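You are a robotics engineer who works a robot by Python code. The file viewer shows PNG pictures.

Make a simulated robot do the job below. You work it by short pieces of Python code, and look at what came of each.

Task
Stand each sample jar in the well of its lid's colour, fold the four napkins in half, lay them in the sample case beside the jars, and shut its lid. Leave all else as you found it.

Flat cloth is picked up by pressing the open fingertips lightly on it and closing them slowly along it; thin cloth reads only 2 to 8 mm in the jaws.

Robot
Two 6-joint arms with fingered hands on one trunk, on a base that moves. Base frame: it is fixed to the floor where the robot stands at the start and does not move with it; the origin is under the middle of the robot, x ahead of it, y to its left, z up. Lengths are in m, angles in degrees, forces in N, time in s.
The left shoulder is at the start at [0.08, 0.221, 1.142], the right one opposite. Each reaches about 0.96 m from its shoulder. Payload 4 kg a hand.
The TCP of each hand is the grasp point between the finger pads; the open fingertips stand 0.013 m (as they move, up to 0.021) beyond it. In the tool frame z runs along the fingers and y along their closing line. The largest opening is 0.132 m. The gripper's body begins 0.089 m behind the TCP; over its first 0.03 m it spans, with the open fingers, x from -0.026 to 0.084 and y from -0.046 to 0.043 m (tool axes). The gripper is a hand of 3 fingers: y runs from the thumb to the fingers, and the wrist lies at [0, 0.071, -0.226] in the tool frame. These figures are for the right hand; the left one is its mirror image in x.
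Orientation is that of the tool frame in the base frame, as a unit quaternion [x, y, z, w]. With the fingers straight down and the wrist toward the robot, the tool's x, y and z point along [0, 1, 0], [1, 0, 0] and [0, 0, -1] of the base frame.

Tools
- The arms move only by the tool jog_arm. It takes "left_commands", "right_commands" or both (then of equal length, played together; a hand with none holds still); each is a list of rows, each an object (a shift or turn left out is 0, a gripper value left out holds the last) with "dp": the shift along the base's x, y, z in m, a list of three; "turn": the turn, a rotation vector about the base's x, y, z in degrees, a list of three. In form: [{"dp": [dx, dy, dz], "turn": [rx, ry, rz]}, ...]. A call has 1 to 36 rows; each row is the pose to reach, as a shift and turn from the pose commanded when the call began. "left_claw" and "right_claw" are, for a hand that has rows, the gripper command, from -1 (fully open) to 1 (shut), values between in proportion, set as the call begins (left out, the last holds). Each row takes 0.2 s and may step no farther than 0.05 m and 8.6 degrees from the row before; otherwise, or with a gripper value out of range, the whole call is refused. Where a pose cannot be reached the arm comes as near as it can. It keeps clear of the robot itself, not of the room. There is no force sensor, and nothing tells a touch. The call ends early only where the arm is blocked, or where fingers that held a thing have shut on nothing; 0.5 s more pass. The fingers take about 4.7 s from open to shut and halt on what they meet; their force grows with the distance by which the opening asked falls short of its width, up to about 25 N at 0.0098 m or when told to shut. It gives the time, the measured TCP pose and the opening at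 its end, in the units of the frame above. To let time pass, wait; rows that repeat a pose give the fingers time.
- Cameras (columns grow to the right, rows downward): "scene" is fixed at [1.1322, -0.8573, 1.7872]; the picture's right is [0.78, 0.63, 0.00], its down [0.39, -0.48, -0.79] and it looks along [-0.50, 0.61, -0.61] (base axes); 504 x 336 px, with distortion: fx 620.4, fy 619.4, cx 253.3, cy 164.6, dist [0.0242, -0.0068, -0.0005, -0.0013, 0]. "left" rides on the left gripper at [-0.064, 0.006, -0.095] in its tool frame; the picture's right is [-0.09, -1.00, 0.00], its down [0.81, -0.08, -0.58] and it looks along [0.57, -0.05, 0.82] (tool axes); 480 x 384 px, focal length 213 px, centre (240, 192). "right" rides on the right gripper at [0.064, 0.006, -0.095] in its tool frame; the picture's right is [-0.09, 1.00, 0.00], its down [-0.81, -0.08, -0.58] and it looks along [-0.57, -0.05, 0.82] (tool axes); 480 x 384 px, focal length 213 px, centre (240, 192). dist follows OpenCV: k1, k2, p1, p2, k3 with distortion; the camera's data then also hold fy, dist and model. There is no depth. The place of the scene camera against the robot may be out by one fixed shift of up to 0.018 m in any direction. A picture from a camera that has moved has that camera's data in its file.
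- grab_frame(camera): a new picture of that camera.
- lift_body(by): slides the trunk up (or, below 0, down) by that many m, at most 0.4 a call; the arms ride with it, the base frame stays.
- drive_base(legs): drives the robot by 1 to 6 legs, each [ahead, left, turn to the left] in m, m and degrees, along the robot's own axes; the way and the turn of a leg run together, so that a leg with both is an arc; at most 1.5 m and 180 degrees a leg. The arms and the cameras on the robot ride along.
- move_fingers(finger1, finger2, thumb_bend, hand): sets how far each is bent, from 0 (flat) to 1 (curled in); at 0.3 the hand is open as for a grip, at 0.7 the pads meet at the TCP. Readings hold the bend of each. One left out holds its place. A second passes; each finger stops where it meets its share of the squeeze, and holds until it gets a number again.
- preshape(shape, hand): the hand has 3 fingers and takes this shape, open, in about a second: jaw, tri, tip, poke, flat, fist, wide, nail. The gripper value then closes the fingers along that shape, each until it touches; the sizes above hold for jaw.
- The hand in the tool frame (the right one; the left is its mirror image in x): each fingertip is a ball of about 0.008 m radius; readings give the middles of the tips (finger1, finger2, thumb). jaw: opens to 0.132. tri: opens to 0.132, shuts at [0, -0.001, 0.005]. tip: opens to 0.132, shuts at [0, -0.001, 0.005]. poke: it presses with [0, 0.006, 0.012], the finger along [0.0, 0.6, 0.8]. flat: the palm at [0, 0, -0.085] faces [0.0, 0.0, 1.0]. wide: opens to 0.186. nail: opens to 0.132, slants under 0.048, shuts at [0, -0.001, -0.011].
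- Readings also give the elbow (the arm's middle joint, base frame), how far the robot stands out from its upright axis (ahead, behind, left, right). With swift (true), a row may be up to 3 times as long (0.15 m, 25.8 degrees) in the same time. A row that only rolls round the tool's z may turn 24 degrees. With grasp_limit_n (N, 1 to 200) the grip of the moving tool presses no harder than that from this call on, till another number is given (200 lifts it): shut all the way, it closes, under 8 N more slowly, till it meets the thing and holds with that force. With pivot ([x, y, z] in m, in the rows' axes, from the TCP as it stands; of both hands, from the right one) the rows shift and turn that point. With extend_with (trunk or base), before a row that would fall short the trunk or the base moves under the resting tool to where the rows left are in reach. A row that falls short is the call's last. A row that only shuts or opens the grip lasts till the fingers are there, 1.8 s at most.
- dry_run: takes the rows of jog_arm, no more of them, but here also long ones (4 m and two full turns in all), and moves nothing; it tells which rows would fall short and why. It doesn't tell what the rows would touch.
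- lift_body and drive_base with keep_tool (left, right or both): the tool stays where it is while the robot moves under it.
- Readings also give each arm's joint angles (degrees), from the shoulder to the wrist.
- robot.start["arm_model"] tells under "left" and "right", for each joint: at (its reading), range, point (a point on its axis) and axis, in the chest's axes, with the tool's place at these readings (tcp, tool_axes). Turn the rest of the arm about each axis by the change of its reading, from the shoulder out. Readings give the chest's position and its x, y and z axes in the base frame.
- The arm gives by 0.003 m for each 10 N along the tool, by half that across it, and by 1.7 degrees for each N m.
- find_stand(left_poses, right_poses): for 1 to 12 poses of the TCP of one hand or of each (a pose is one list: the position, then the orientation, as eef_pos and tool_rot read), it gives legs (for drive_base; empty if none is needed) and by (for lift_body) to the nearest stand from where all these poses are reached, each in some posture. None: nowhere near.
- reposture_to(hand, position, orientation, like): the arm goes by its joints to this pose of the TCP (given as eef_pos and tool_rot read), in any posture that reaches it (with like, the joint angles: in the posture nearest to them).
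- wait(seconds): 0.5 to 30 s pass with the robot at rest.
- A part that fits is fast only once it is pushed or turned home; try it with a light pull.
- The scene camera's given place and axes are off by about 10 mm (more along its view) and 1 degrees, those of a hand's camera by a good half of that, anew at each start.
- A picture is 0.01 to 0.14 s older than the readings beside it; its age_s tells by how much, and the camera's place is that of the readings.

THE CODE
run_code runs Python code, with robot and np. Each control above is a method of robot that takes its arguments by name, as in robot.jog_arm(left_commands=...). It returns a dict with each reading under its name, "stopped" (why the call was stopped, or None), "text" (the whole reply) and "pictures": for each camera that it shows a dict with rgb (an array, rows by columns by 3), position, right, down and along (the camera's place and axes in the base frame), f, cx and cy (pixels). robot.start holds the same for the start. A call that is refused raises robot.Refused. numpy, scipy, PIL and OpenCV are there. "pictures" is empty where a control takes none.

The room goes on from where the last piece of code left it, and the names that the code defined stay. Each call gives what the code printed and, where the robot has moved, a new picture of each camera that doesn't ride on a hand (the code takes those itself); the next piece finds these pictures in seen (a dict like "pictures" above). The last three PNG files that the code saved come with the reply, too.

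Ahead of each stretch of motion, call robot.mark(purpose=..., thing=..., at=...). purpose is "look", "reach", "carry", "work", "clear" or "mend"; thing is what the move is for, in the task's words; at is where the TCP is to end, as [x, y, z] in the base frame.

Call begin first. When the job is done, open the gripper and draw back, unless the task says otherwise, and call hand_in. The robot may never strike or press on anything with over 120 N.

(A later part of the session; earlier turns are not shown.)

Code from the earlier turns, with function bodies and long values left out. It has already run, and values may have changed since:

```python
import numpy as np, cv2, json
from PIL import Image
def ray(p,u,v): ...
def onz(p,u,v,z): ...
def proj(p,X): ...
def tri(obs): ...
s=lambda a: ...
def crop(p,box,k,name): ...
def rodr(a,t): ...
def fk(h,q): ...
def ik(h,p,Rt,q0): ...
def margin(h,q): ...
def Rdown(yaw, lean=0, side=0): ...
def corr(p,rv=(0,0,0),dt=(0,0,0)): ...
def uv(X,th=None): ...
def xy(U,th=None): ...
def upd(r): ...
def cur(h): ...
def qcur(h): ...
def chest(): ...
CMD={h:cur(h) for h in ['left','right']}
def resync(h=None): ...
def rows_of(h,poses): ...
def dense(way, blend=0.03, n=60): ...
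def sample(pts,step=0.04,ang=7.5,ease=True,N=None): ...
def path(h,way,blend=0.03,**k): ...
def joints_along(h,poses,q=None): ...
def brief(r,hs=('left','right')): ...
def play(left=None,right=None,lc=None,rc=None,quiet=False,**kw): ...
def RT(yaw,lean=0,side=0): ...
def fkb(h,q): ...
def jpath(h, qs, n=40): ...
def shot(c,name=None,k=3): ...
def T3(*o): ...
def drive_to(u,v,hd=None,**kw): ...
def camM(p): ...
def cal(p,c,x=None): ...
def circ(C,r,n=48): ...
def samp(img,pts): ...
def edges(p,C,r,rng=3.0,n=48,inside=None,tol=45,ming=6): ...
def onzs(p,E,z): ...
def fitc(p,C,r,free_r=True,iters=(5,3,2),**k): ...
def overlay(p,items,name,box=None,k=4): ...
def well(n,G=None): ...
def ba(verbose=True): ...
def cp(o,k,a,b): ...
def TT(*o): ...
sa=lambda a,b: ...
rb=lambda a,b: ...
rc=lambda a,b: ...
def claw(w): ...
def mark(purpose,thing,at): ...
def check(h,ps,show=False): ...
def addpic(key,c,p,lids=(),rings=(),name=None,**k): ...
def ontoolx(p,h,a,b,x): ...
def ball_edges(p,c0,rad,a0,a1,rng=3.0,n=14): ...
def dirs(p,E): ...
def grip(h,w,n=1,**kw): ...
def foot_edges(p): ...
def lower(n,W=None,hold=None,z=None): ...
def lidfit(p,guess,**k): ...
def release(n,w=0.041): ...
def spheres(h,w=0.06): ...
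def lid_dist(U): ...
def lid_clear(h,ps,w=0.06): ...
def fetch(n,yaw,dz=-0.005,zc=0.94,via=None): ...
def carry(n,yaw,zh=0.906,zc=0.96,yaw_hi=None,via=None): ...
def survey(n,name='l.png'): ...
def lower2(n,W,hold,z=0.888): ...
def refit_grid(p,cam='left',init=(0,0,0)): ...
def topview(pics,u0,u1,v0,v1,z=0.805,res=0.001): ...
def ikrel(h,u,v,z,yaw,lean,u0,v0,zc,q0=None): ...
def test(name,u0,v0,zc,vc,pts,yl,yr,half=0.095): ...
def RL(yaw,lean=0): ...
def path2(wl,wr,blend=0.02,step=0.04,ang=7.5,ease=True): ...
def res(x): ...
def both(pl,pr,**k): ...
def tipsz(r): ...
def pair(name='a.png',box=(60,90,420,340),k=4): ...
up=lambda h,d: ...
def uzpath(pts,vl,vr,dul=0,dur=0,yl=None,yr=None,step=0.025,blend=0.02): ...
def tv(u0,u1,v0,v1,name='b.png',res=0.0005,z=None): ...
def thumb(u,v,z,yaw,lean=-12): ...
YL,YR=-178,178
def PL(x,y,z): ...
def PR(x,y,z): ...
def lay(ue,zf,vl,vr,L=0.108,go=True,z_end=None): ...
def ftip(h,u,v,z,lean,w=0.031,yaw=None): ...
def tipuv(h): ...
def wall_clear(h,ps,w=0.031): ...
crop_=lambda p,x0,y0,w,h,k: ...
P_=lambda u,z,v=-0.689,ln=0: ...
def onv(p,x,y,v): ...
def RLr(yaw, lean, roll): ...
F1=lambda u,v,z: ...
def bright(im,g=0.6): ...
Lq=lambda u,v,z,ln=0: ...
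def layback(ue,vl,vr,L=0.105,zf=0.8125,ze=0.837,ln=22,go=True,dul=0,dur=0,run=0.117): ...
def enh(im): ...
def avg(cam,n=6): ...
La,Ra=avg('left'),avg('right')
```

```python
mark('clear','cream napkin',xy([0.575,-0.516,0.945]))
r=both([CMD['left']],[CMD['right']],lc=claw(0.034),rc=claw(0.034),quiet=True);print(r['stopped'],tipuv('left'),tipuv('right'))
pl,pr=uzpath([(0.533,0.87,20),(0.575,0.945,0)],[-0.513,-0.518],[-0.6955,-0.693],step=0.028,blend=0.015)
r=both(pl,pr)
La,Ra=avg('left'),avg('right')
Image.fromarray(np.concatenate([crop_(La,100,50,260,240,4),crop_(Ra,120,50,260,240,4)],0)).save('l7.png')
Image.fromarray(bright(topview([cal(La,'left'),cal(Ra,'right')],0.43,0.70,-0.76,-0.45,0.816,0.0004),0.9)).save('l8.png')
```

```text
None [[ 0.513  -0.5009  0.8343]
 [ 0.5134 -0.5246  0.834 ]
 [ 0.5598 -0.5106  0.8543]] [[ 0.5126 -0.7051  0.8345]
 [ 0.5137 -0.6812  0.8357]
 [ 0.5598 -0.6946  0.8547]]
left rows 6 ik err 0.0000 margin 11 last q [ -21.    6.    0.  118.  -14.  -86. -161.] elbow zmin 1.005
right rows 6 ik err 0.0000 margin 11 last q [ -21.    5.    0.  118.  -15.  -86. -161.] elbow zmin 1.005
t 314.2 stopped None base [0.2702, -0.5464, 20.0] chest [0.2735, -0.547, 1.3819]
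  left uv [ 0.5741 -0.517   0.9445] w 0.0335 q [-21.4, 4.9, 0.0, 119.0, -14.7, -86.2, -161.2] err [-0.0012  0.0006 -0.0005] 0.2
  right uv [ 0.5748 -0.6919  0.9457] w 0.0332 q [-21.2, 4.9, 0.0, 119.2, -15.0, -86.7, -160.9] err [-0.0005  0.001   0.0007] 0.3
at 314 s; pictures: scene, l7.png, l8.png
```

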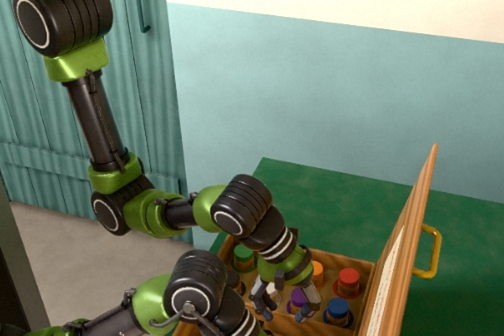

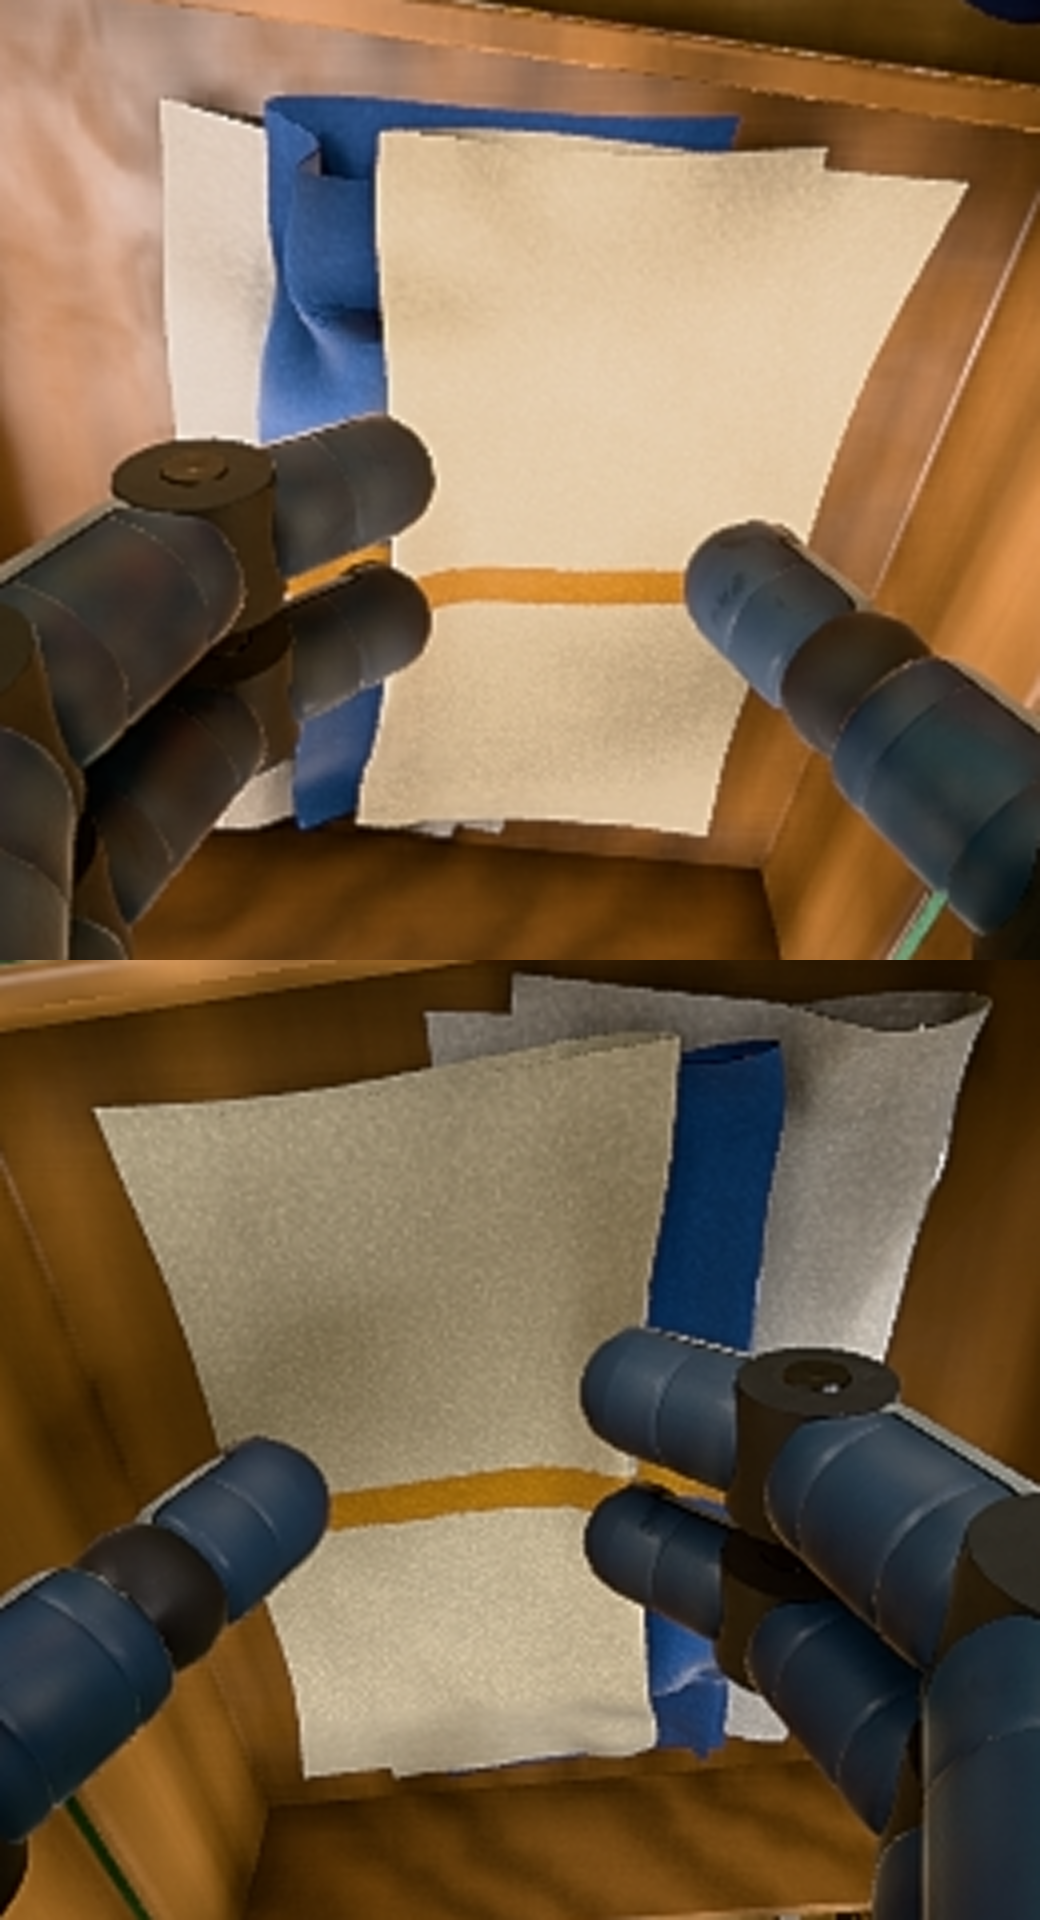

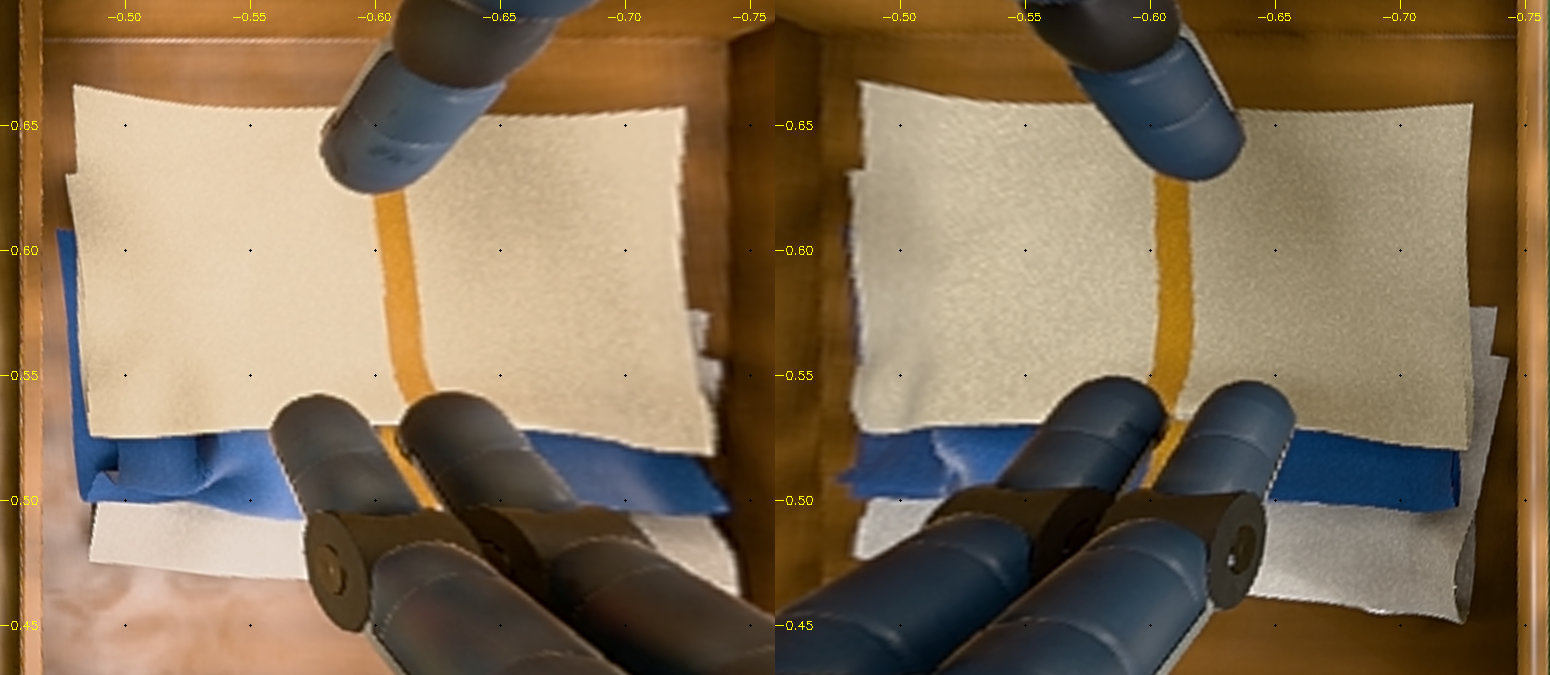

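```python
mark('reach','red napkin',xy([0.537,-1.149,0.945]))
r=drive_to(0.035,-1.237)
La,Ra=avg('left'),avg('right')
Image.fromarray(np.concatenate([crop_(La,100,50,260,240,4),crop_(Ra,120,50,260,240,4)],0)).save('l9.png')
Image.fromarray(topview([cal(La,'left'),cal(Ra,'right')],0.38,0.62,-1.39,-1.08,0.8055,0.0004)).save('m1.png')
```

```text
leg [-0.03975965245718521, -0.631598205757003, -0.44443417736140134]
t 317.9 stopped None base [0.4532, -1.1606, 20.1] chest [0.4538, -1.1555, 1.3819]
  left uv [ 0.5411 -1.1497  0.9445] w 0.0335 q [-21.4, 5.0, 0.0, 118.9, -14.7, -86.2, -161.2] err [0. 0. 0.] 0.0
  right uv [ 0.5421 -1.3239  0.9454] w 0.0332 q [-21.3, 5.0, 0.0, 119.1, -15.1, -86.6, -160.8] err [0. 0. 0.] 0.0
base uv [ 0.0398 -1.2453  0.    ] [[0.9389, 0.3443, -0.002], [-0.3443, 0.9389, -0.0014], [0.0014, 0.002, 1.0]]
at 318 s; pictures: scene, l9.png, m1.png
```

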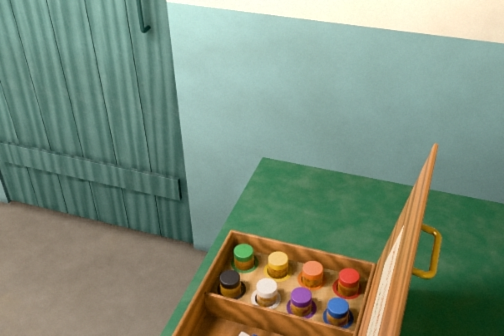

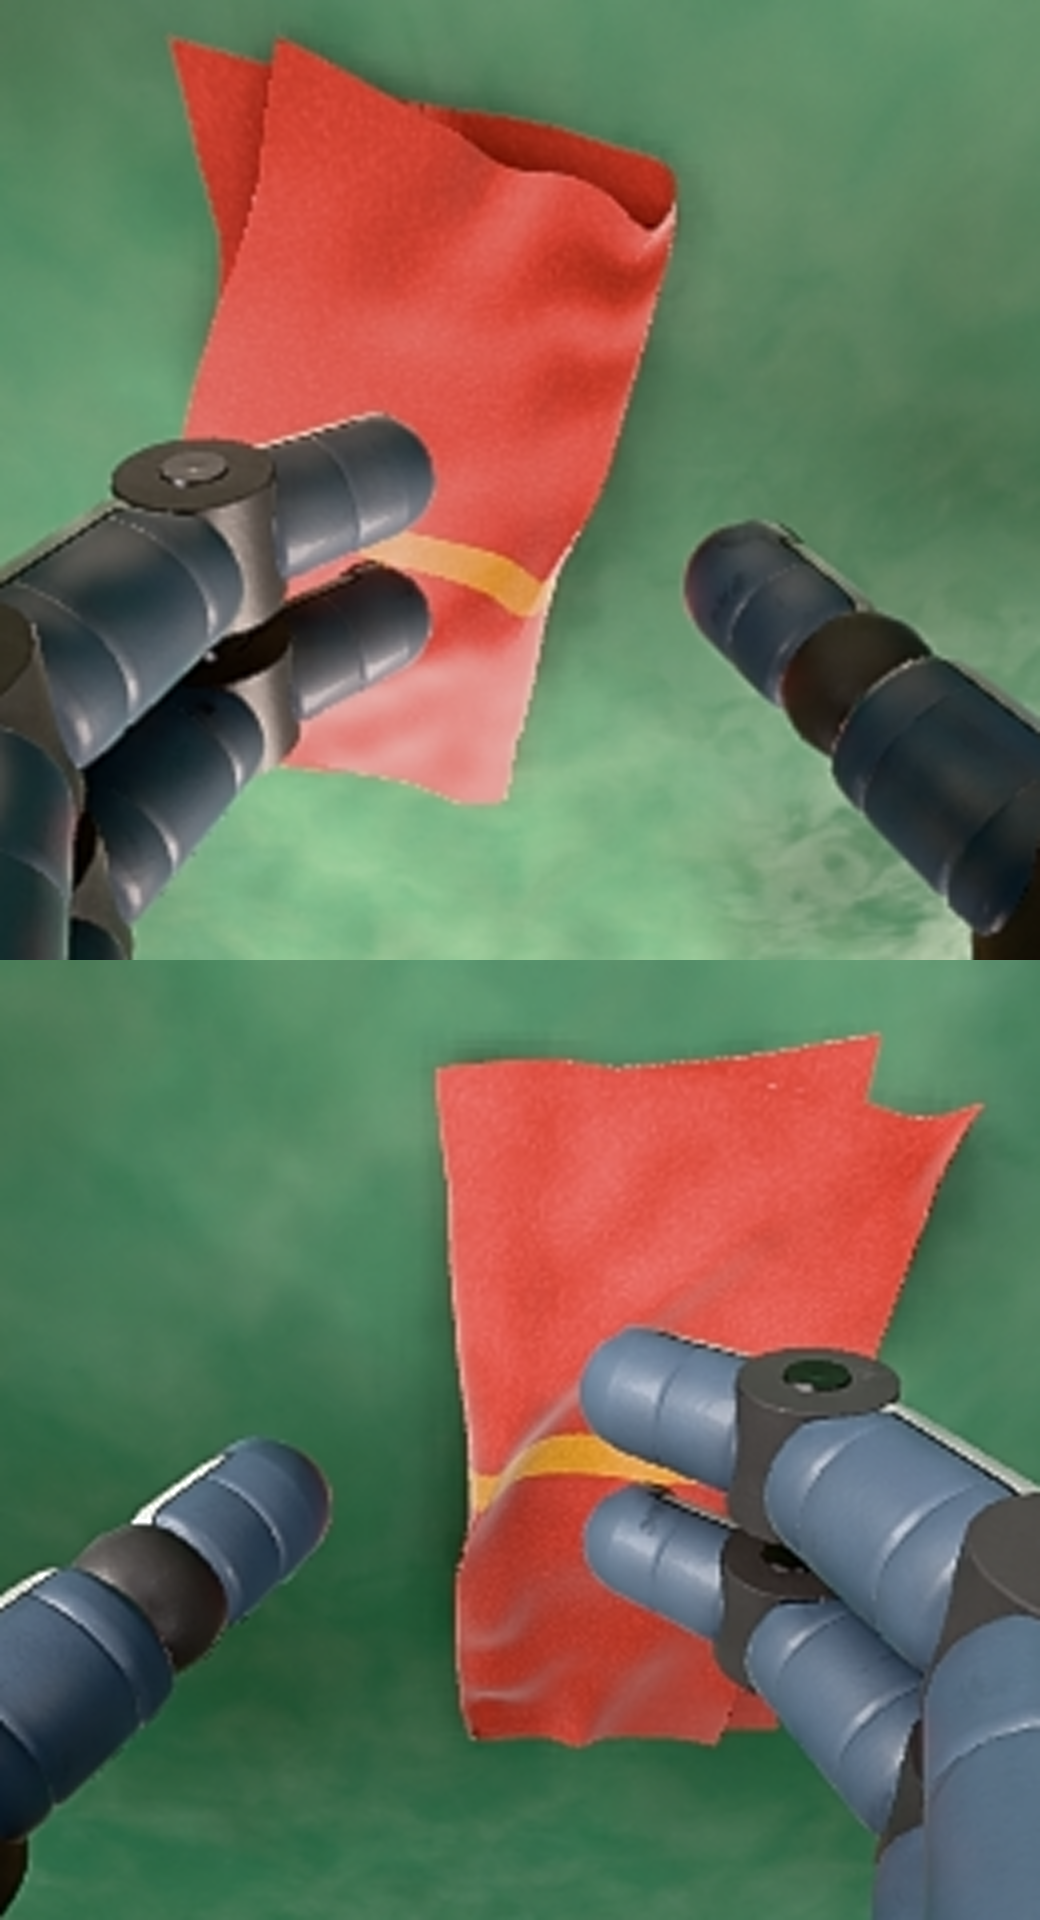

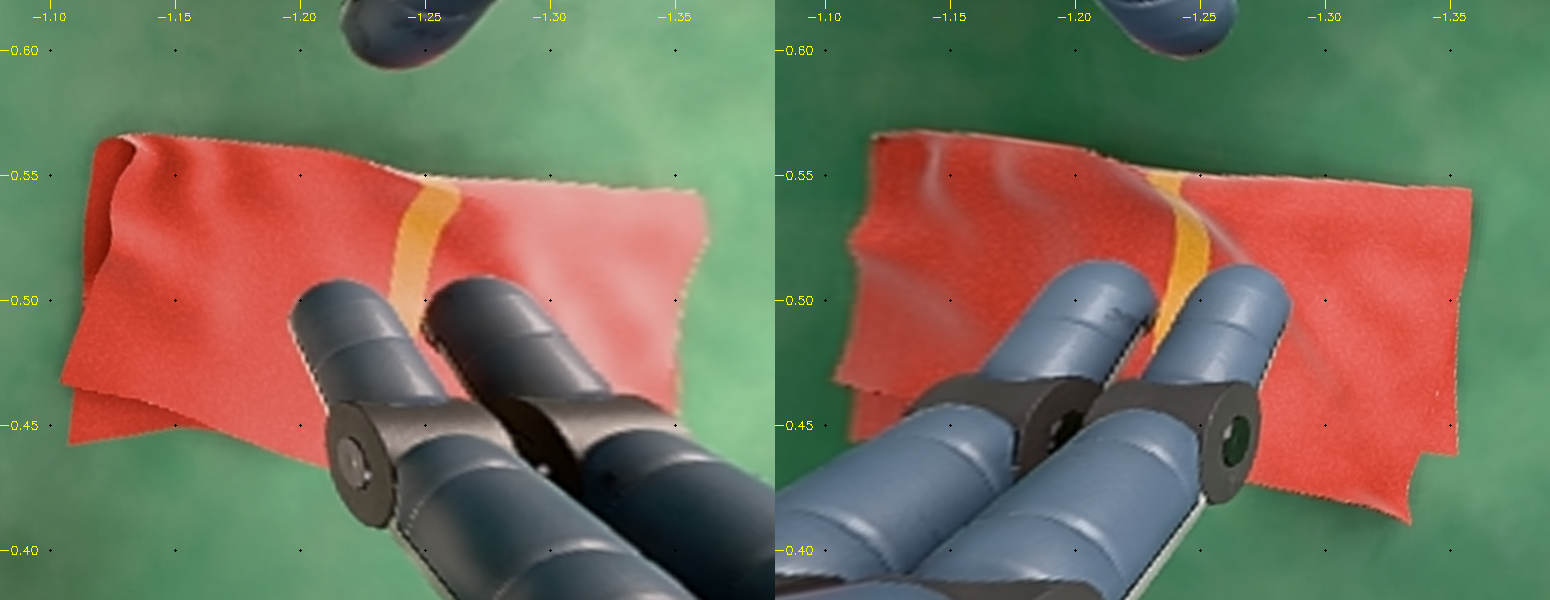

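```python
mark('reach','red napkin',xy([0.542,-1.155,0.8132]))
r=upd(robot.move_fingers(finger1=0.675,finger2=0.675,thumb_bend=0.545,hand='left'))
r=upd(robot.move_fingers(finger1=0.675,finger2=0.675,thumb_bend=0.513,hand='right'))
wl=[(xy([0.542,-1.155,0.85]),RL(-180,-3)),(xy([0.542,-1.155,0.8134]),RL(-180,-3))]
wr=[(xy([0.513,-1.321,0.85]),RL(175,-3)),(xy([0.513,-1.321,0.8134]),RL(175,-3))]
pl,pr=path2(wl,wr,blend=0.02,step=0.025,ang=4)
e1,m1=check('left',pl);e2,m2=check('right',pr);assert min(m1,m2)>3
r=both(pl,pr);print(tipuv('left'),tipuv('right'))
La,Ra=pair('m2.png',box=(60,60,420,340),k=2)
mark('work','red napkin',xy([0.542,-1.155,0.8132]))
for h in ('left','right'):
    r=upd(robot.move_fingers(thumb_bend=0.74,hand=h))
tipsz(r);print(tipuv('left'),tipuv('right'))
La,Ra=pair('m3.png',box=(60,60,420,380),k=3)
Image.fromarray(topview([cal(La,'left'),cal(Ra,'right')],0.38,0.62,-1.39,-1.08,0.8055,0.0004)).save('m4.png')
```

```text
left rows 7 ik err 0.0000 margin 11 last q [ -21.    2.    0.  100.  -13.  -67. -159.] elbow zmin 1.008
right rows 7 ik err 0.0000 margin 13 last q [ -23.   -2.    0.  105.  -18.  -70. -150.] elbow zmin 1.006
t 322.2 stopped None base [0.4533, -1.1608, 20.1] chest [0.4529, -1.158, 1.3821]
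  left uv [ 0.542  -1.156   0.8157] w 0.035 q [-21.1, 1.2, 0.0, 101.2, -13.5, -67.3, -158.2] err [ 0.0003 -0.001   0.0023] 0.6
  right uv [ 0.513  -1.3227  0.8159] w 0.0387 q [-23.2, -3.0, 0.0, 105.8, -18.4, -69.7, -150.0] err [ 0.0006 -0.0016  0.0025] 0.7
[[ 0.529  -1.144   0.8116]
 [ 0.528  -1.1686  0.8116]
 [ 0.5765 -1.1564  0.8104]] [[ 0.4983 -1.3338  0.8107]
 [ 0.5006 -1.3101  0.812 ]
 [ 0.5525 -1.3266  0.8102]]
   left cmd z 0.8134 meas z 0.8170 w 0.0273 bend [0.67, 0.67, 0.61] tips [[-0.0121, 0.0128, 0.0047], [0.0125, 0.0138, 0.0047], [-0.0006, -0.0274, 0.0059]]
   right cmd z 0.8134 meas z 0.8168 w 0.0301 bend [0.67, 0.67, 0.58] tips [[0.0123, 0.0135, 0.0058], [-0.0115, 0.0133, 0.0044], [0.0001, -0.0309, 0.0053]]
[[ 0.5312 -1.1444  0.8128]
 [ 0.5302 -1.169   0.8128]
 [ 0.5713 -1.1558  0.8101]] [[ 0.5012 -1.3332  0.8115]
 [ 0.5034 -1.3095  0.8128]
 [ 0.5464 -1.3249  0.8105]]
at 325 s; pictures: scene, m2.png, m3.png, m4.png
```

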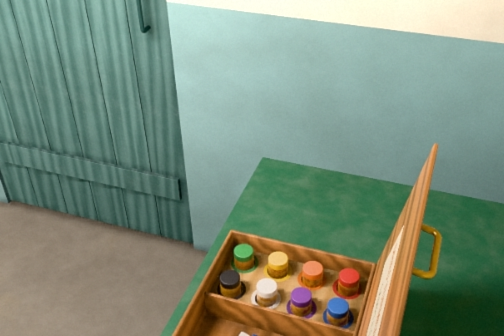

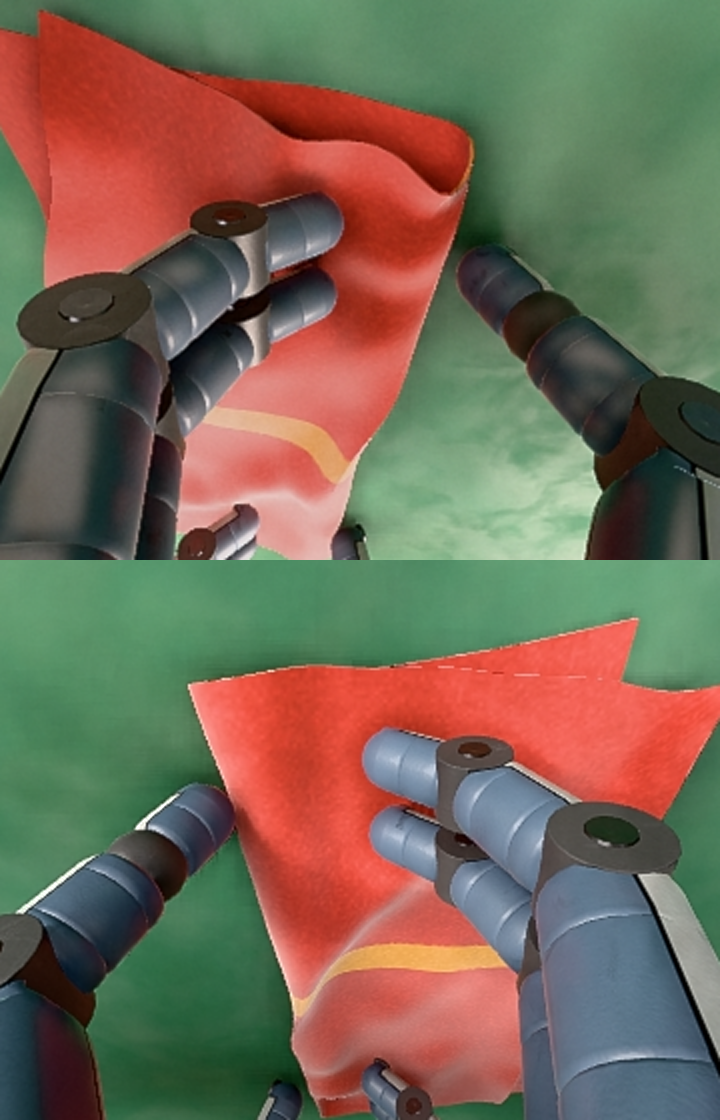

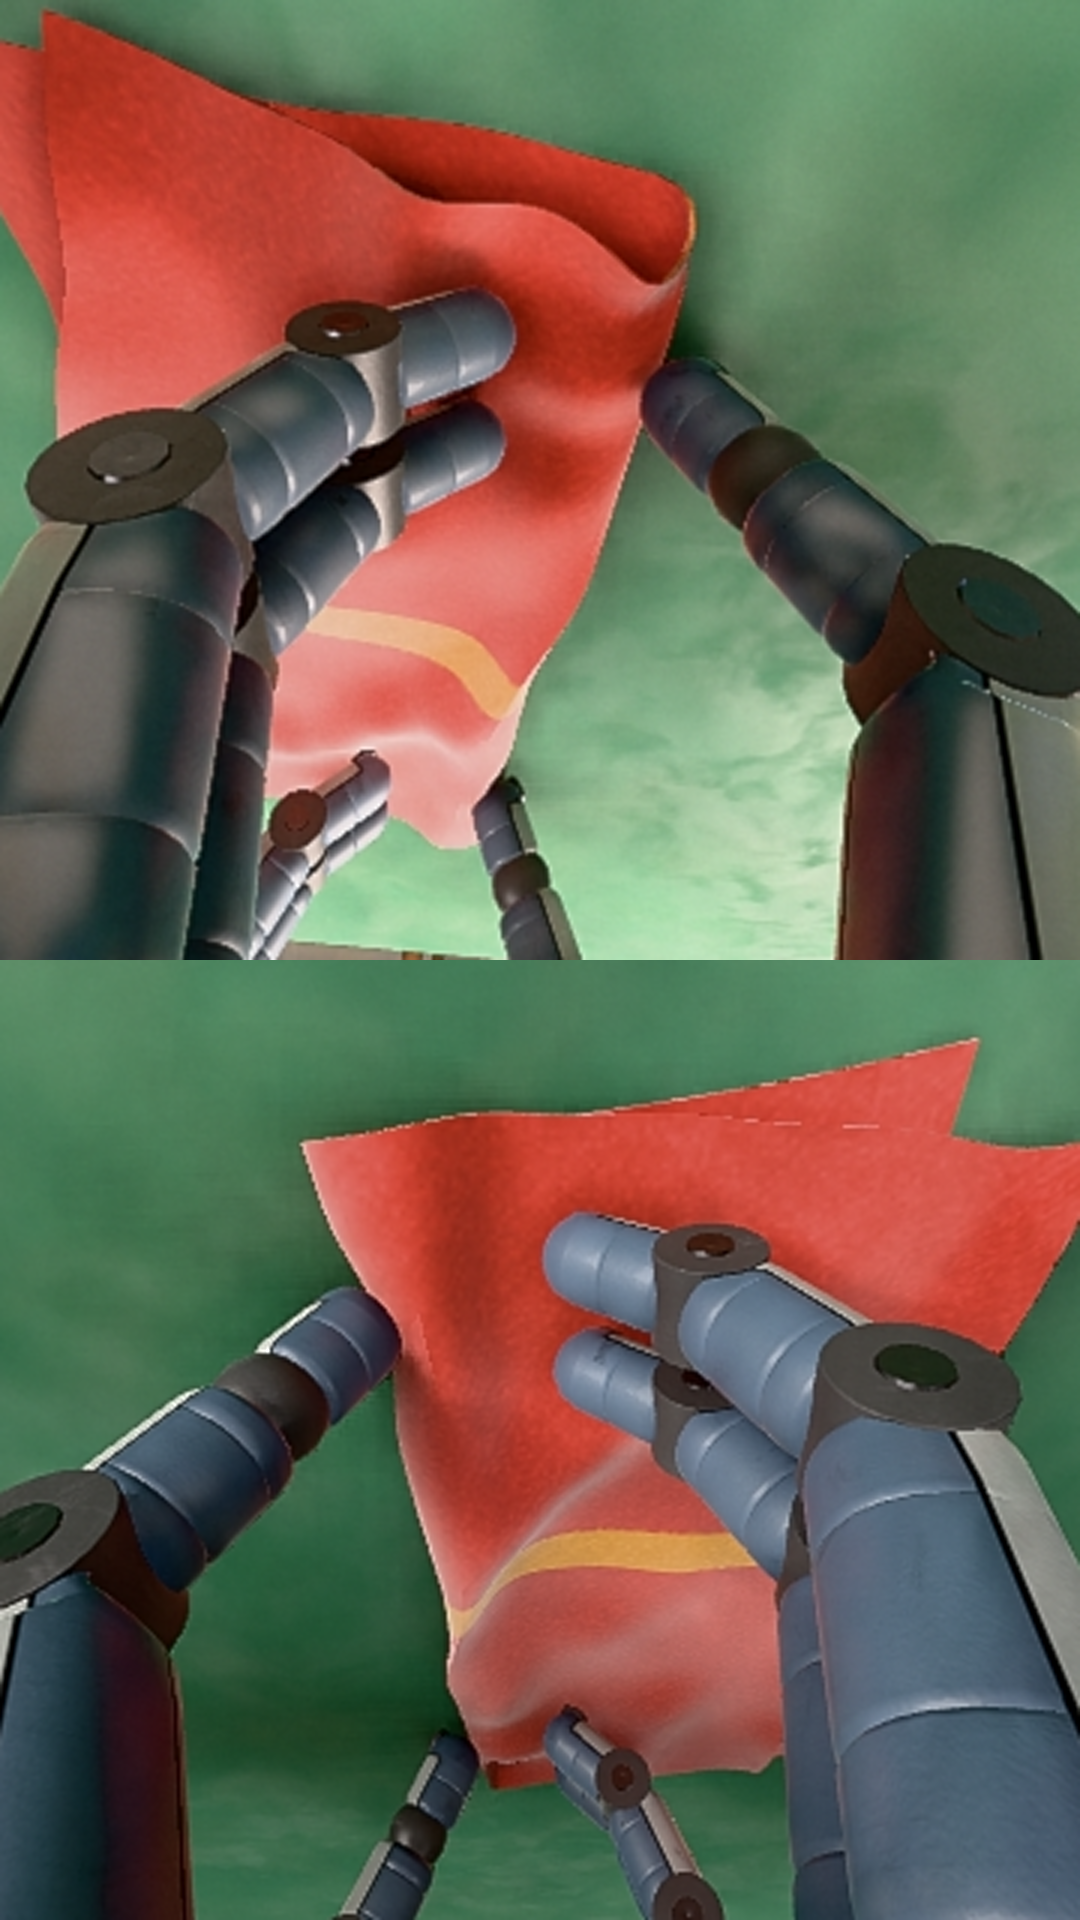

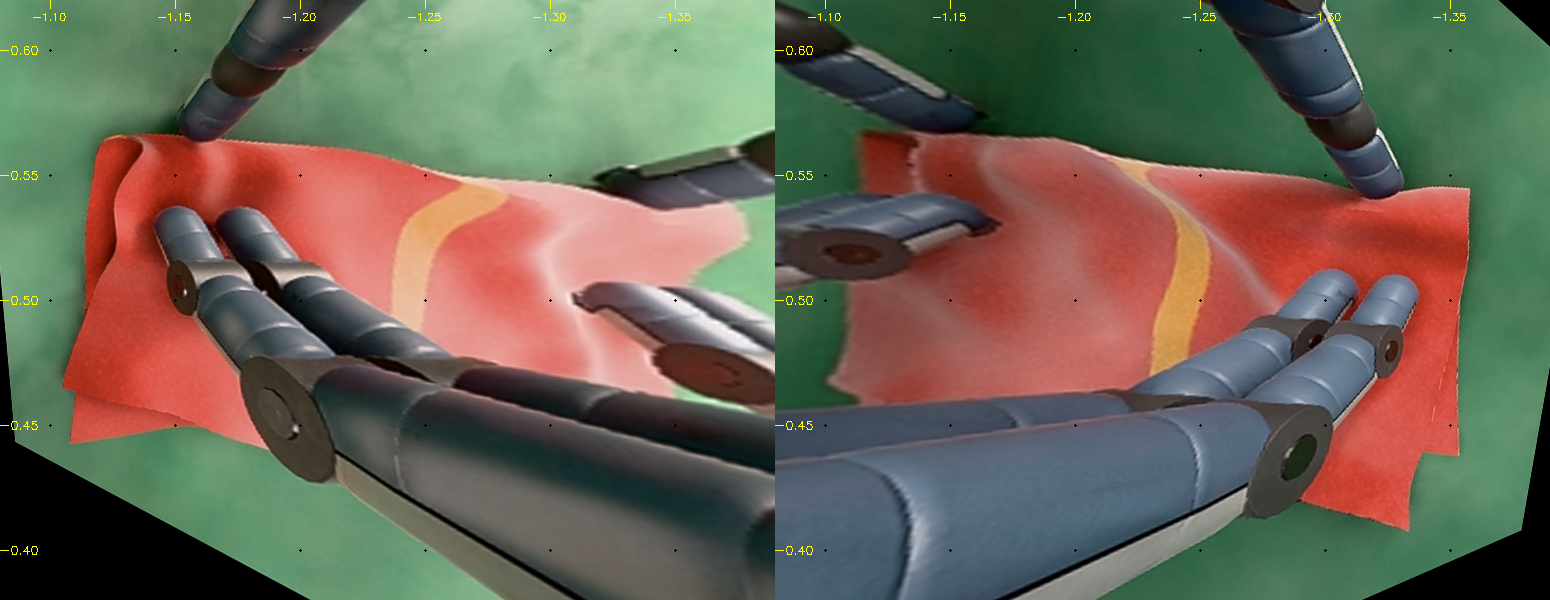

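```python
r=both([(xy([0.542,-1.155,0.8158]),RL(-180,-3))],[(xy([0.513,-1.321,0.8156]),RL(175,-3))],quiet=True)
for h in ('left','right'):
    r=upd(robot.move_fingers(thumb_bend=0.74,hand=h))
tipsz(r);print(tipuv('left'),tipuv('right'))
La,Ra=pair('m5.png',box=(60,60,420,380),k=3)
Image.fromarray(topview([cal(La,'left'),cal(Ra,'right')],0.38,0.62,-1.39,-1.08,0.8055,0.0004)).save('m6.png')
```

```text
left cmd z 0.8158 meas z 0.8165 w 0.0053 bend [0.67, 0.67, 0.74] tips [[-0.0115, 0.0135, 0.0045], [0.0125, 0.0138, 0.0047], [-0.0006, -0.0031, 0.0007]]
   right cmd z 0.8156 meas z 0.8159 w 0.0081 bend [0.66, 0.67, 0.73] tips [[0.0121, 0.0139, 0.0058], [-0.0121, 0.0132, 0.006], [-0.0001, -0.0051, 0.0022]]
[[ 0.5279 -1.1445  0.8127]
 [ 0.5277 -1.1686  0.8125]
 [ 0.5447 -1.1554  0.8156]] [[ 0.4979 -1.3337  0.8108]
 [ 0.5007 -1.3097  0.8105]
 [ 0.518  -1.3232  0.8135]]
at 327 s; pictures: scene, m5.png, m6.png
```

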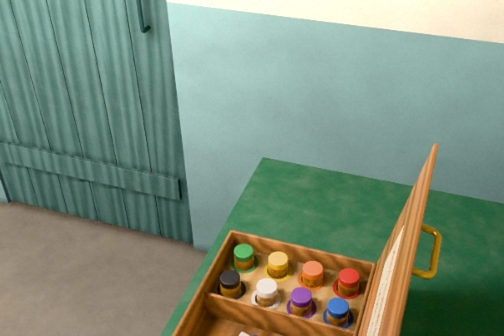

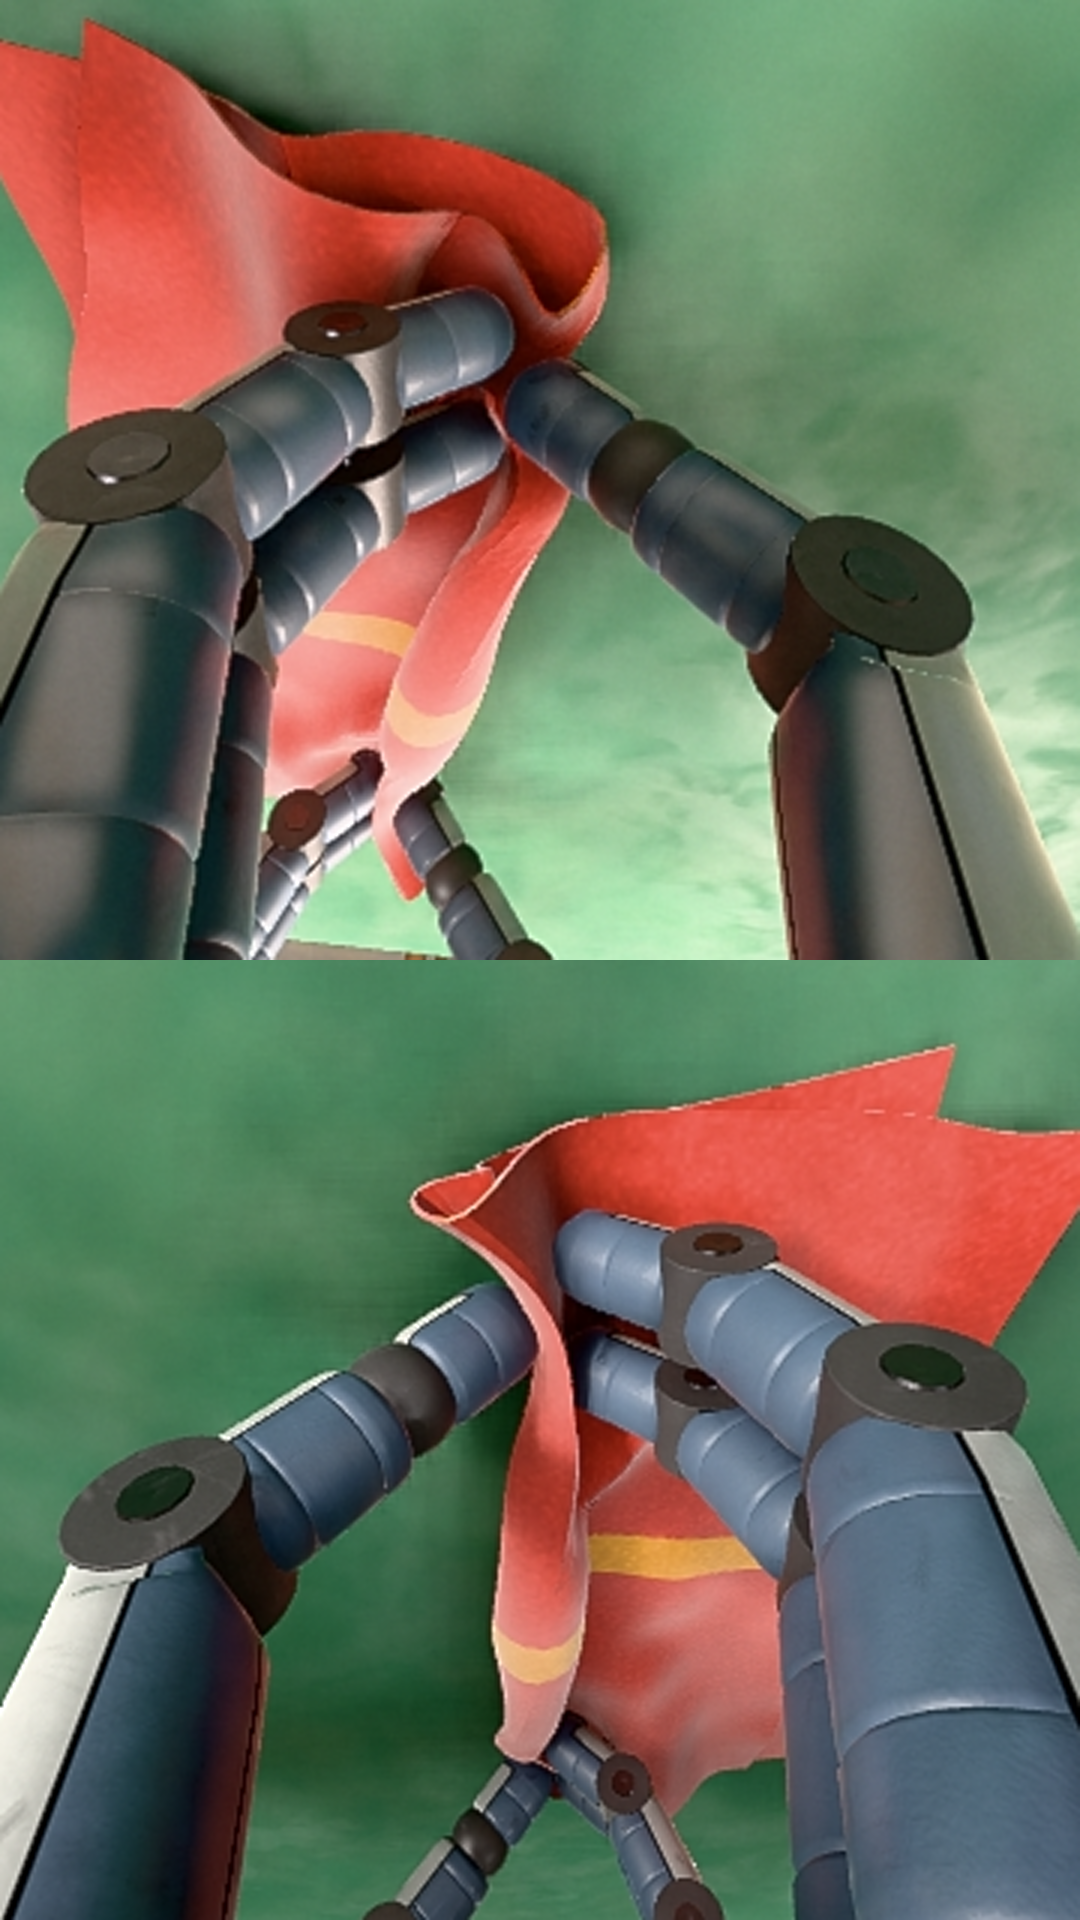

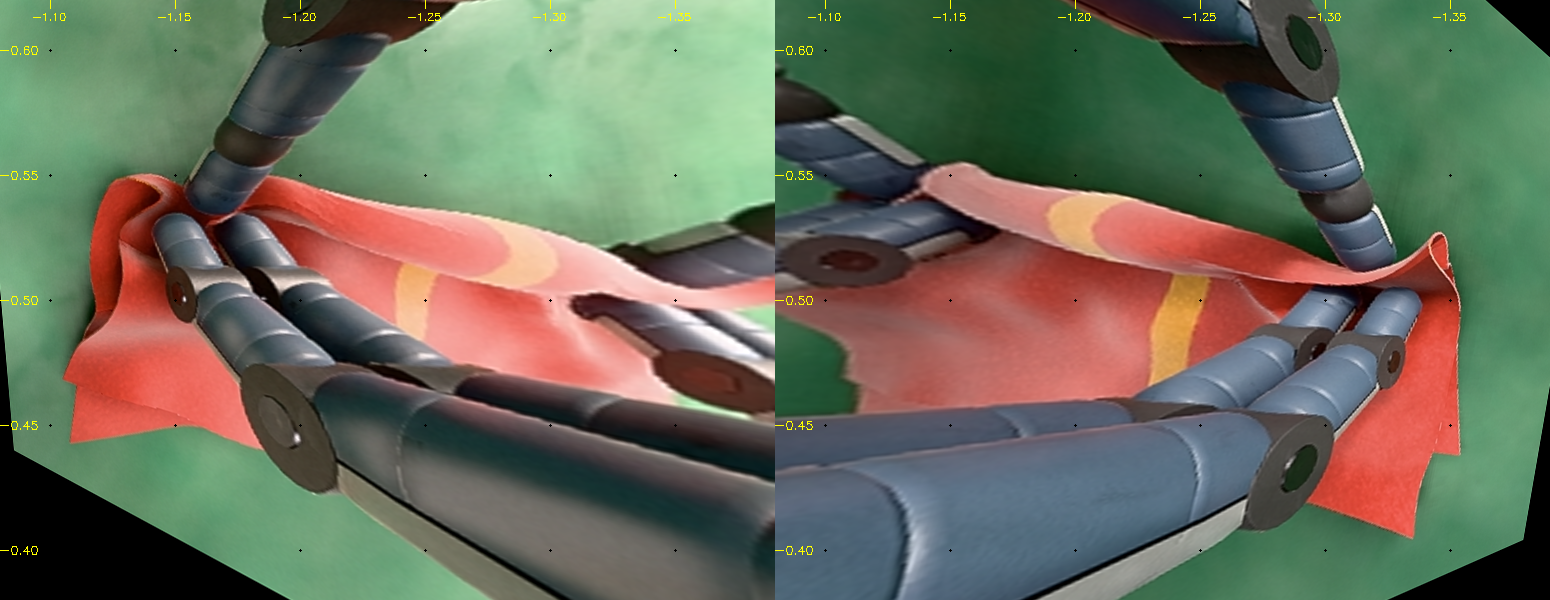

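```python
r=both([(xy([0.541,-1.155,0.8148]),RL(-180,-2))],[CMD['right']],lc=1,rc=1,quiet=True);print(r['stopped']);tipsz(r)
mark('carry','red napkin',xy([0.535,-1.155,1.03]))
wl=[(xy([0.541,-1.155,0.83]),RL(-180,-2)),(xy([0.53,-1.155,0.865]),RL(-180,0))]
wr=[(xy([0.513,-1.321,0.83]),RL(175,-2)),(xy([0.505,-1.321,0.865]),RL(176,0))]
pl,pr=path2(wl,wr,blend=0.01,step=0.014,ang=4)
r=both(pl,pr);tipsz(r)
La,Ra=pair('m7.png',box=(60,60,420,380),k=3)
```

```text
None
   left cmd z 0.8148 meas z 0.8171 w 0.0 bend [0.7, 0.69, 0.7] tips [[-0.0117, 0.0055, 0.0053], [0.0123, 0.0089, 0.0075], [-0.0004, -0.0046, 0.0063]]
   right cmd z 0.8156 meas z 0.8166 w 0.0 bend [0.68, 0.7, 0.7] tips [[0.0117, 0.0109, 0.0061], [-0.0122, 0.0066, 0.0068], [-0.0006, -0.0096, 0.0045]]
t 329.9 stopped None base [0.4533, -1.1608, 20.1] chest [0.4542, -1.1577, 1.3819]
  left uv [ 0.5295 -1.156   0.8659] w 0.0 q [-22.2, -0.6, 0.0, 111.4, -14.2, -73.6, -159.0] err [-0.0001 -0.0011  0.0009] 0.4
  right uv [ 0.5045 -1.3227  0.8646] w 0.0 q [-24.2, -4.3, 0.0, 115.1, -18.4, -75.3, -152.4] err [ 0.0001 -0.0017 -0.0004] 0.5
   left cmd z 0.8650 meas z 0.8659 w 0.0 bend [0.72, 0.72, 0.7] tips [[-0.0121, 0.0021, 0.0055], [0.0118, 0.0032, 0.0059], [0.0003, 0.0001, 0.003]]
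   right cmd z 0.8650 meas z 0.8646 w 0.0 bend [0.71, 0.71, 0.72] tips [[0.0114, 0.0062, 0.004], [-0.0119, 0.0056, 0.005], [0.0001, -0.0072, 0.0032]]
at 330 s; pictures: scene, m7.png
```

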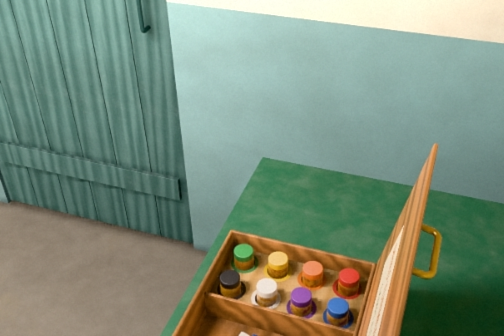

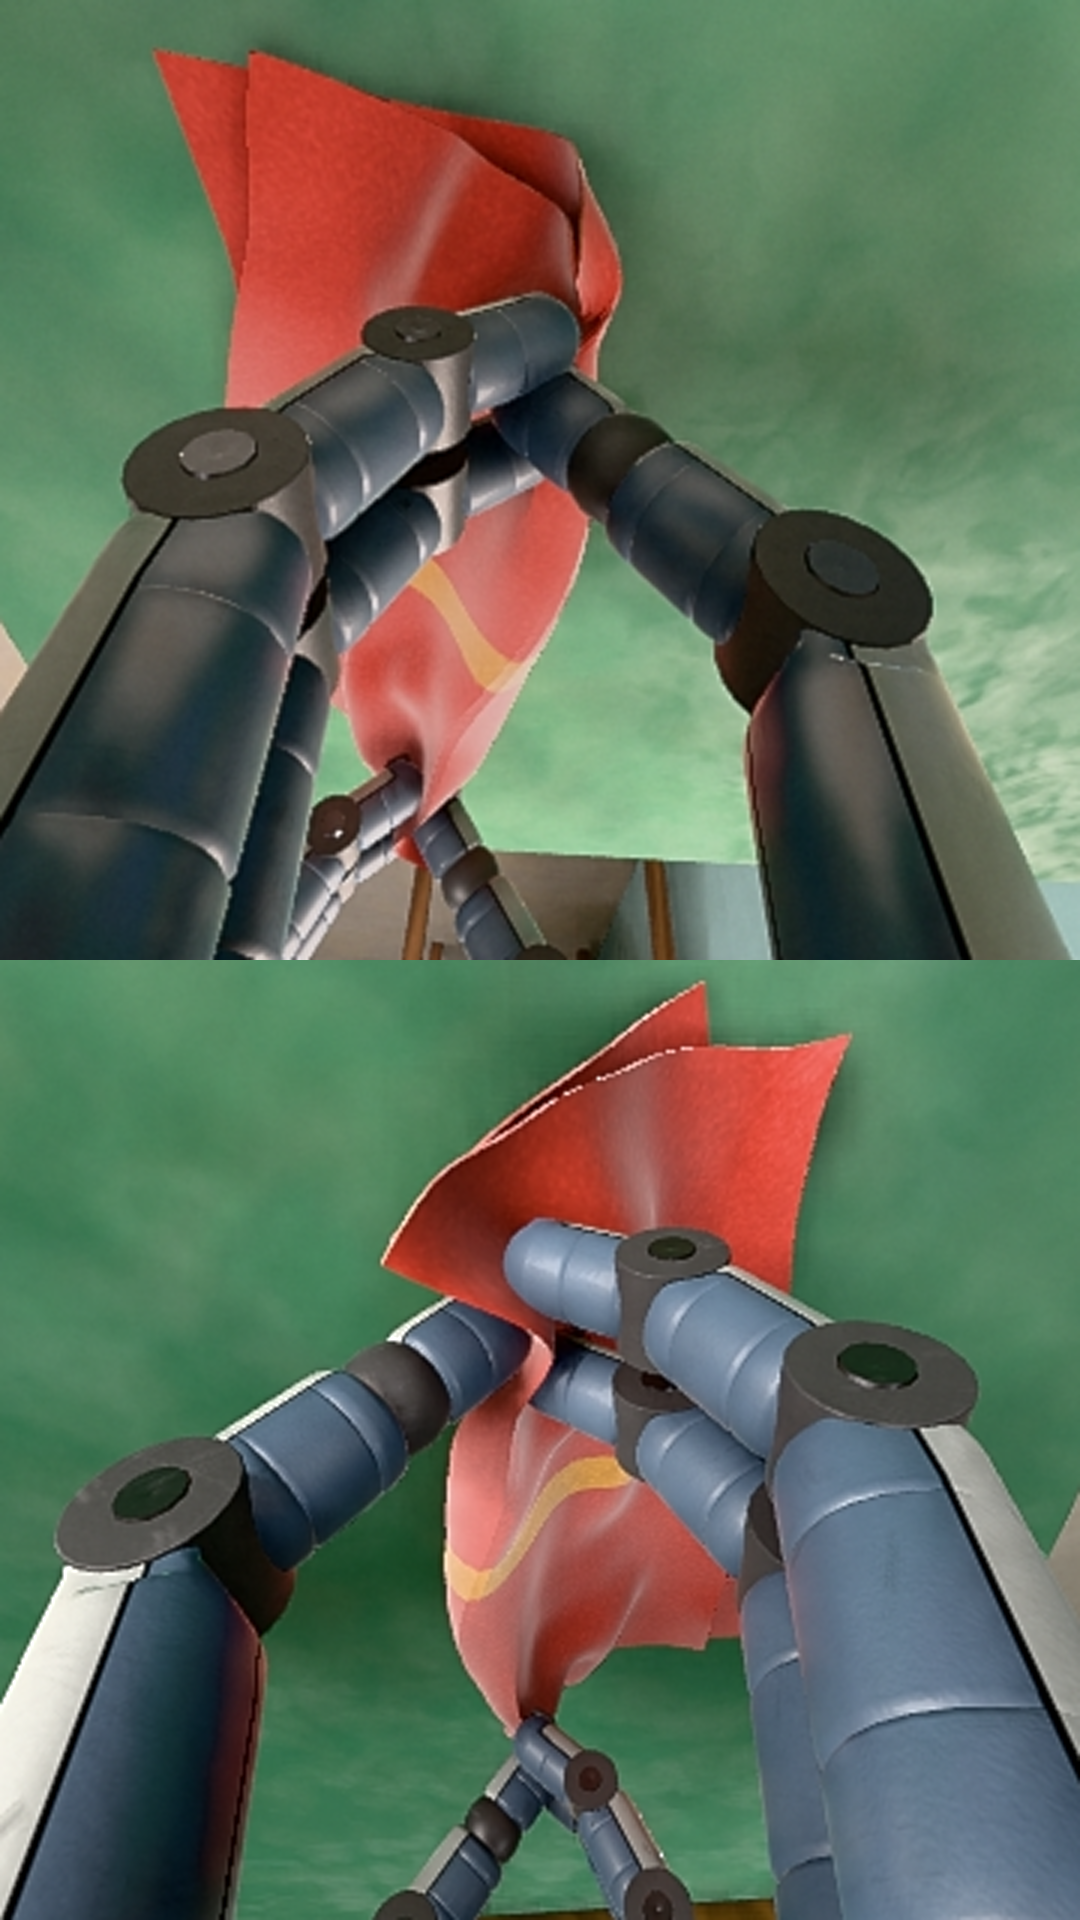

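```python
wl=[(xy([0.515,-1.153,0.93]),RL(-180,0)),(xy([0.535,-1.152,1.035]),RL(YL,0))]
wr=[(xy([0.505,-1.323,0.93]),RL(177,0)),(xy([0.535,-1.324,1.035]),RL(YR,0))]
pl,pr=path2(wl,wr,blend=0.03,step=0.022,ang=4)
check('left',pl);check('right',pr)
r=both(pl,pr);tipsz(r)
La,Ra=pair('m8.png',box=(100,30,380,384),k=3)
Image.fromarray(np.concatenate([crop_(La,170,60,130,170,6),crop_(Ra,170,60,130,170,6)],1)).save('m9.png')
```

```text
left rows 10 ik err 0.0000 margin 7 last q [ -21.   13.    0.  126.  -15. -101. -165.] elbow zmin 1.007
right rows 10 ik err 0.0000 margin 8 last q [ -22.   13.    0.  127.  -16. -102. -164.] elbow zmin 1.005
t 332.4 stopped None base [0.4533, -1.1608, 20.1] chest [0.4548, -1.1574, 1.3819]
  left uv [ 0.5348 -1.1529  1.0355] w 0.0 q [-22.0, 12.8, 0.0, 127.2, -15.1, -101.6, -164.9] err [ 0.0001 -0.0009  0.0005] 0.2
  right uv [ 0.5354 -1.3254  1.0349] w 0.0 q [-21.5, 12.6, 0.0, 127.4, -15.2, -102.0, -164.4] err [ 0.0008 -0.0012 -0.0001] 0.4
   left cmd z 1.0350 meas z 1.0355 w 0.0 bend [0.71, 0.71, 0.7] tips [[-0.0119, 0.004, 0.0044], [0.0115, 0.0042, 0.0058], [0.0004, -0.0038, 0.0042]]
   right cmd z 1.0350 meas z 1.0349 w 0.0 bend [0.71, 0.71, 0.72] tips [[0.0114, 0.0062, 0.004], [-0.0119, 0.0056, 0.005], [0.0001, -0.0072, 0.0032]]
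at 333 s; pictures: scene, m9.png
```

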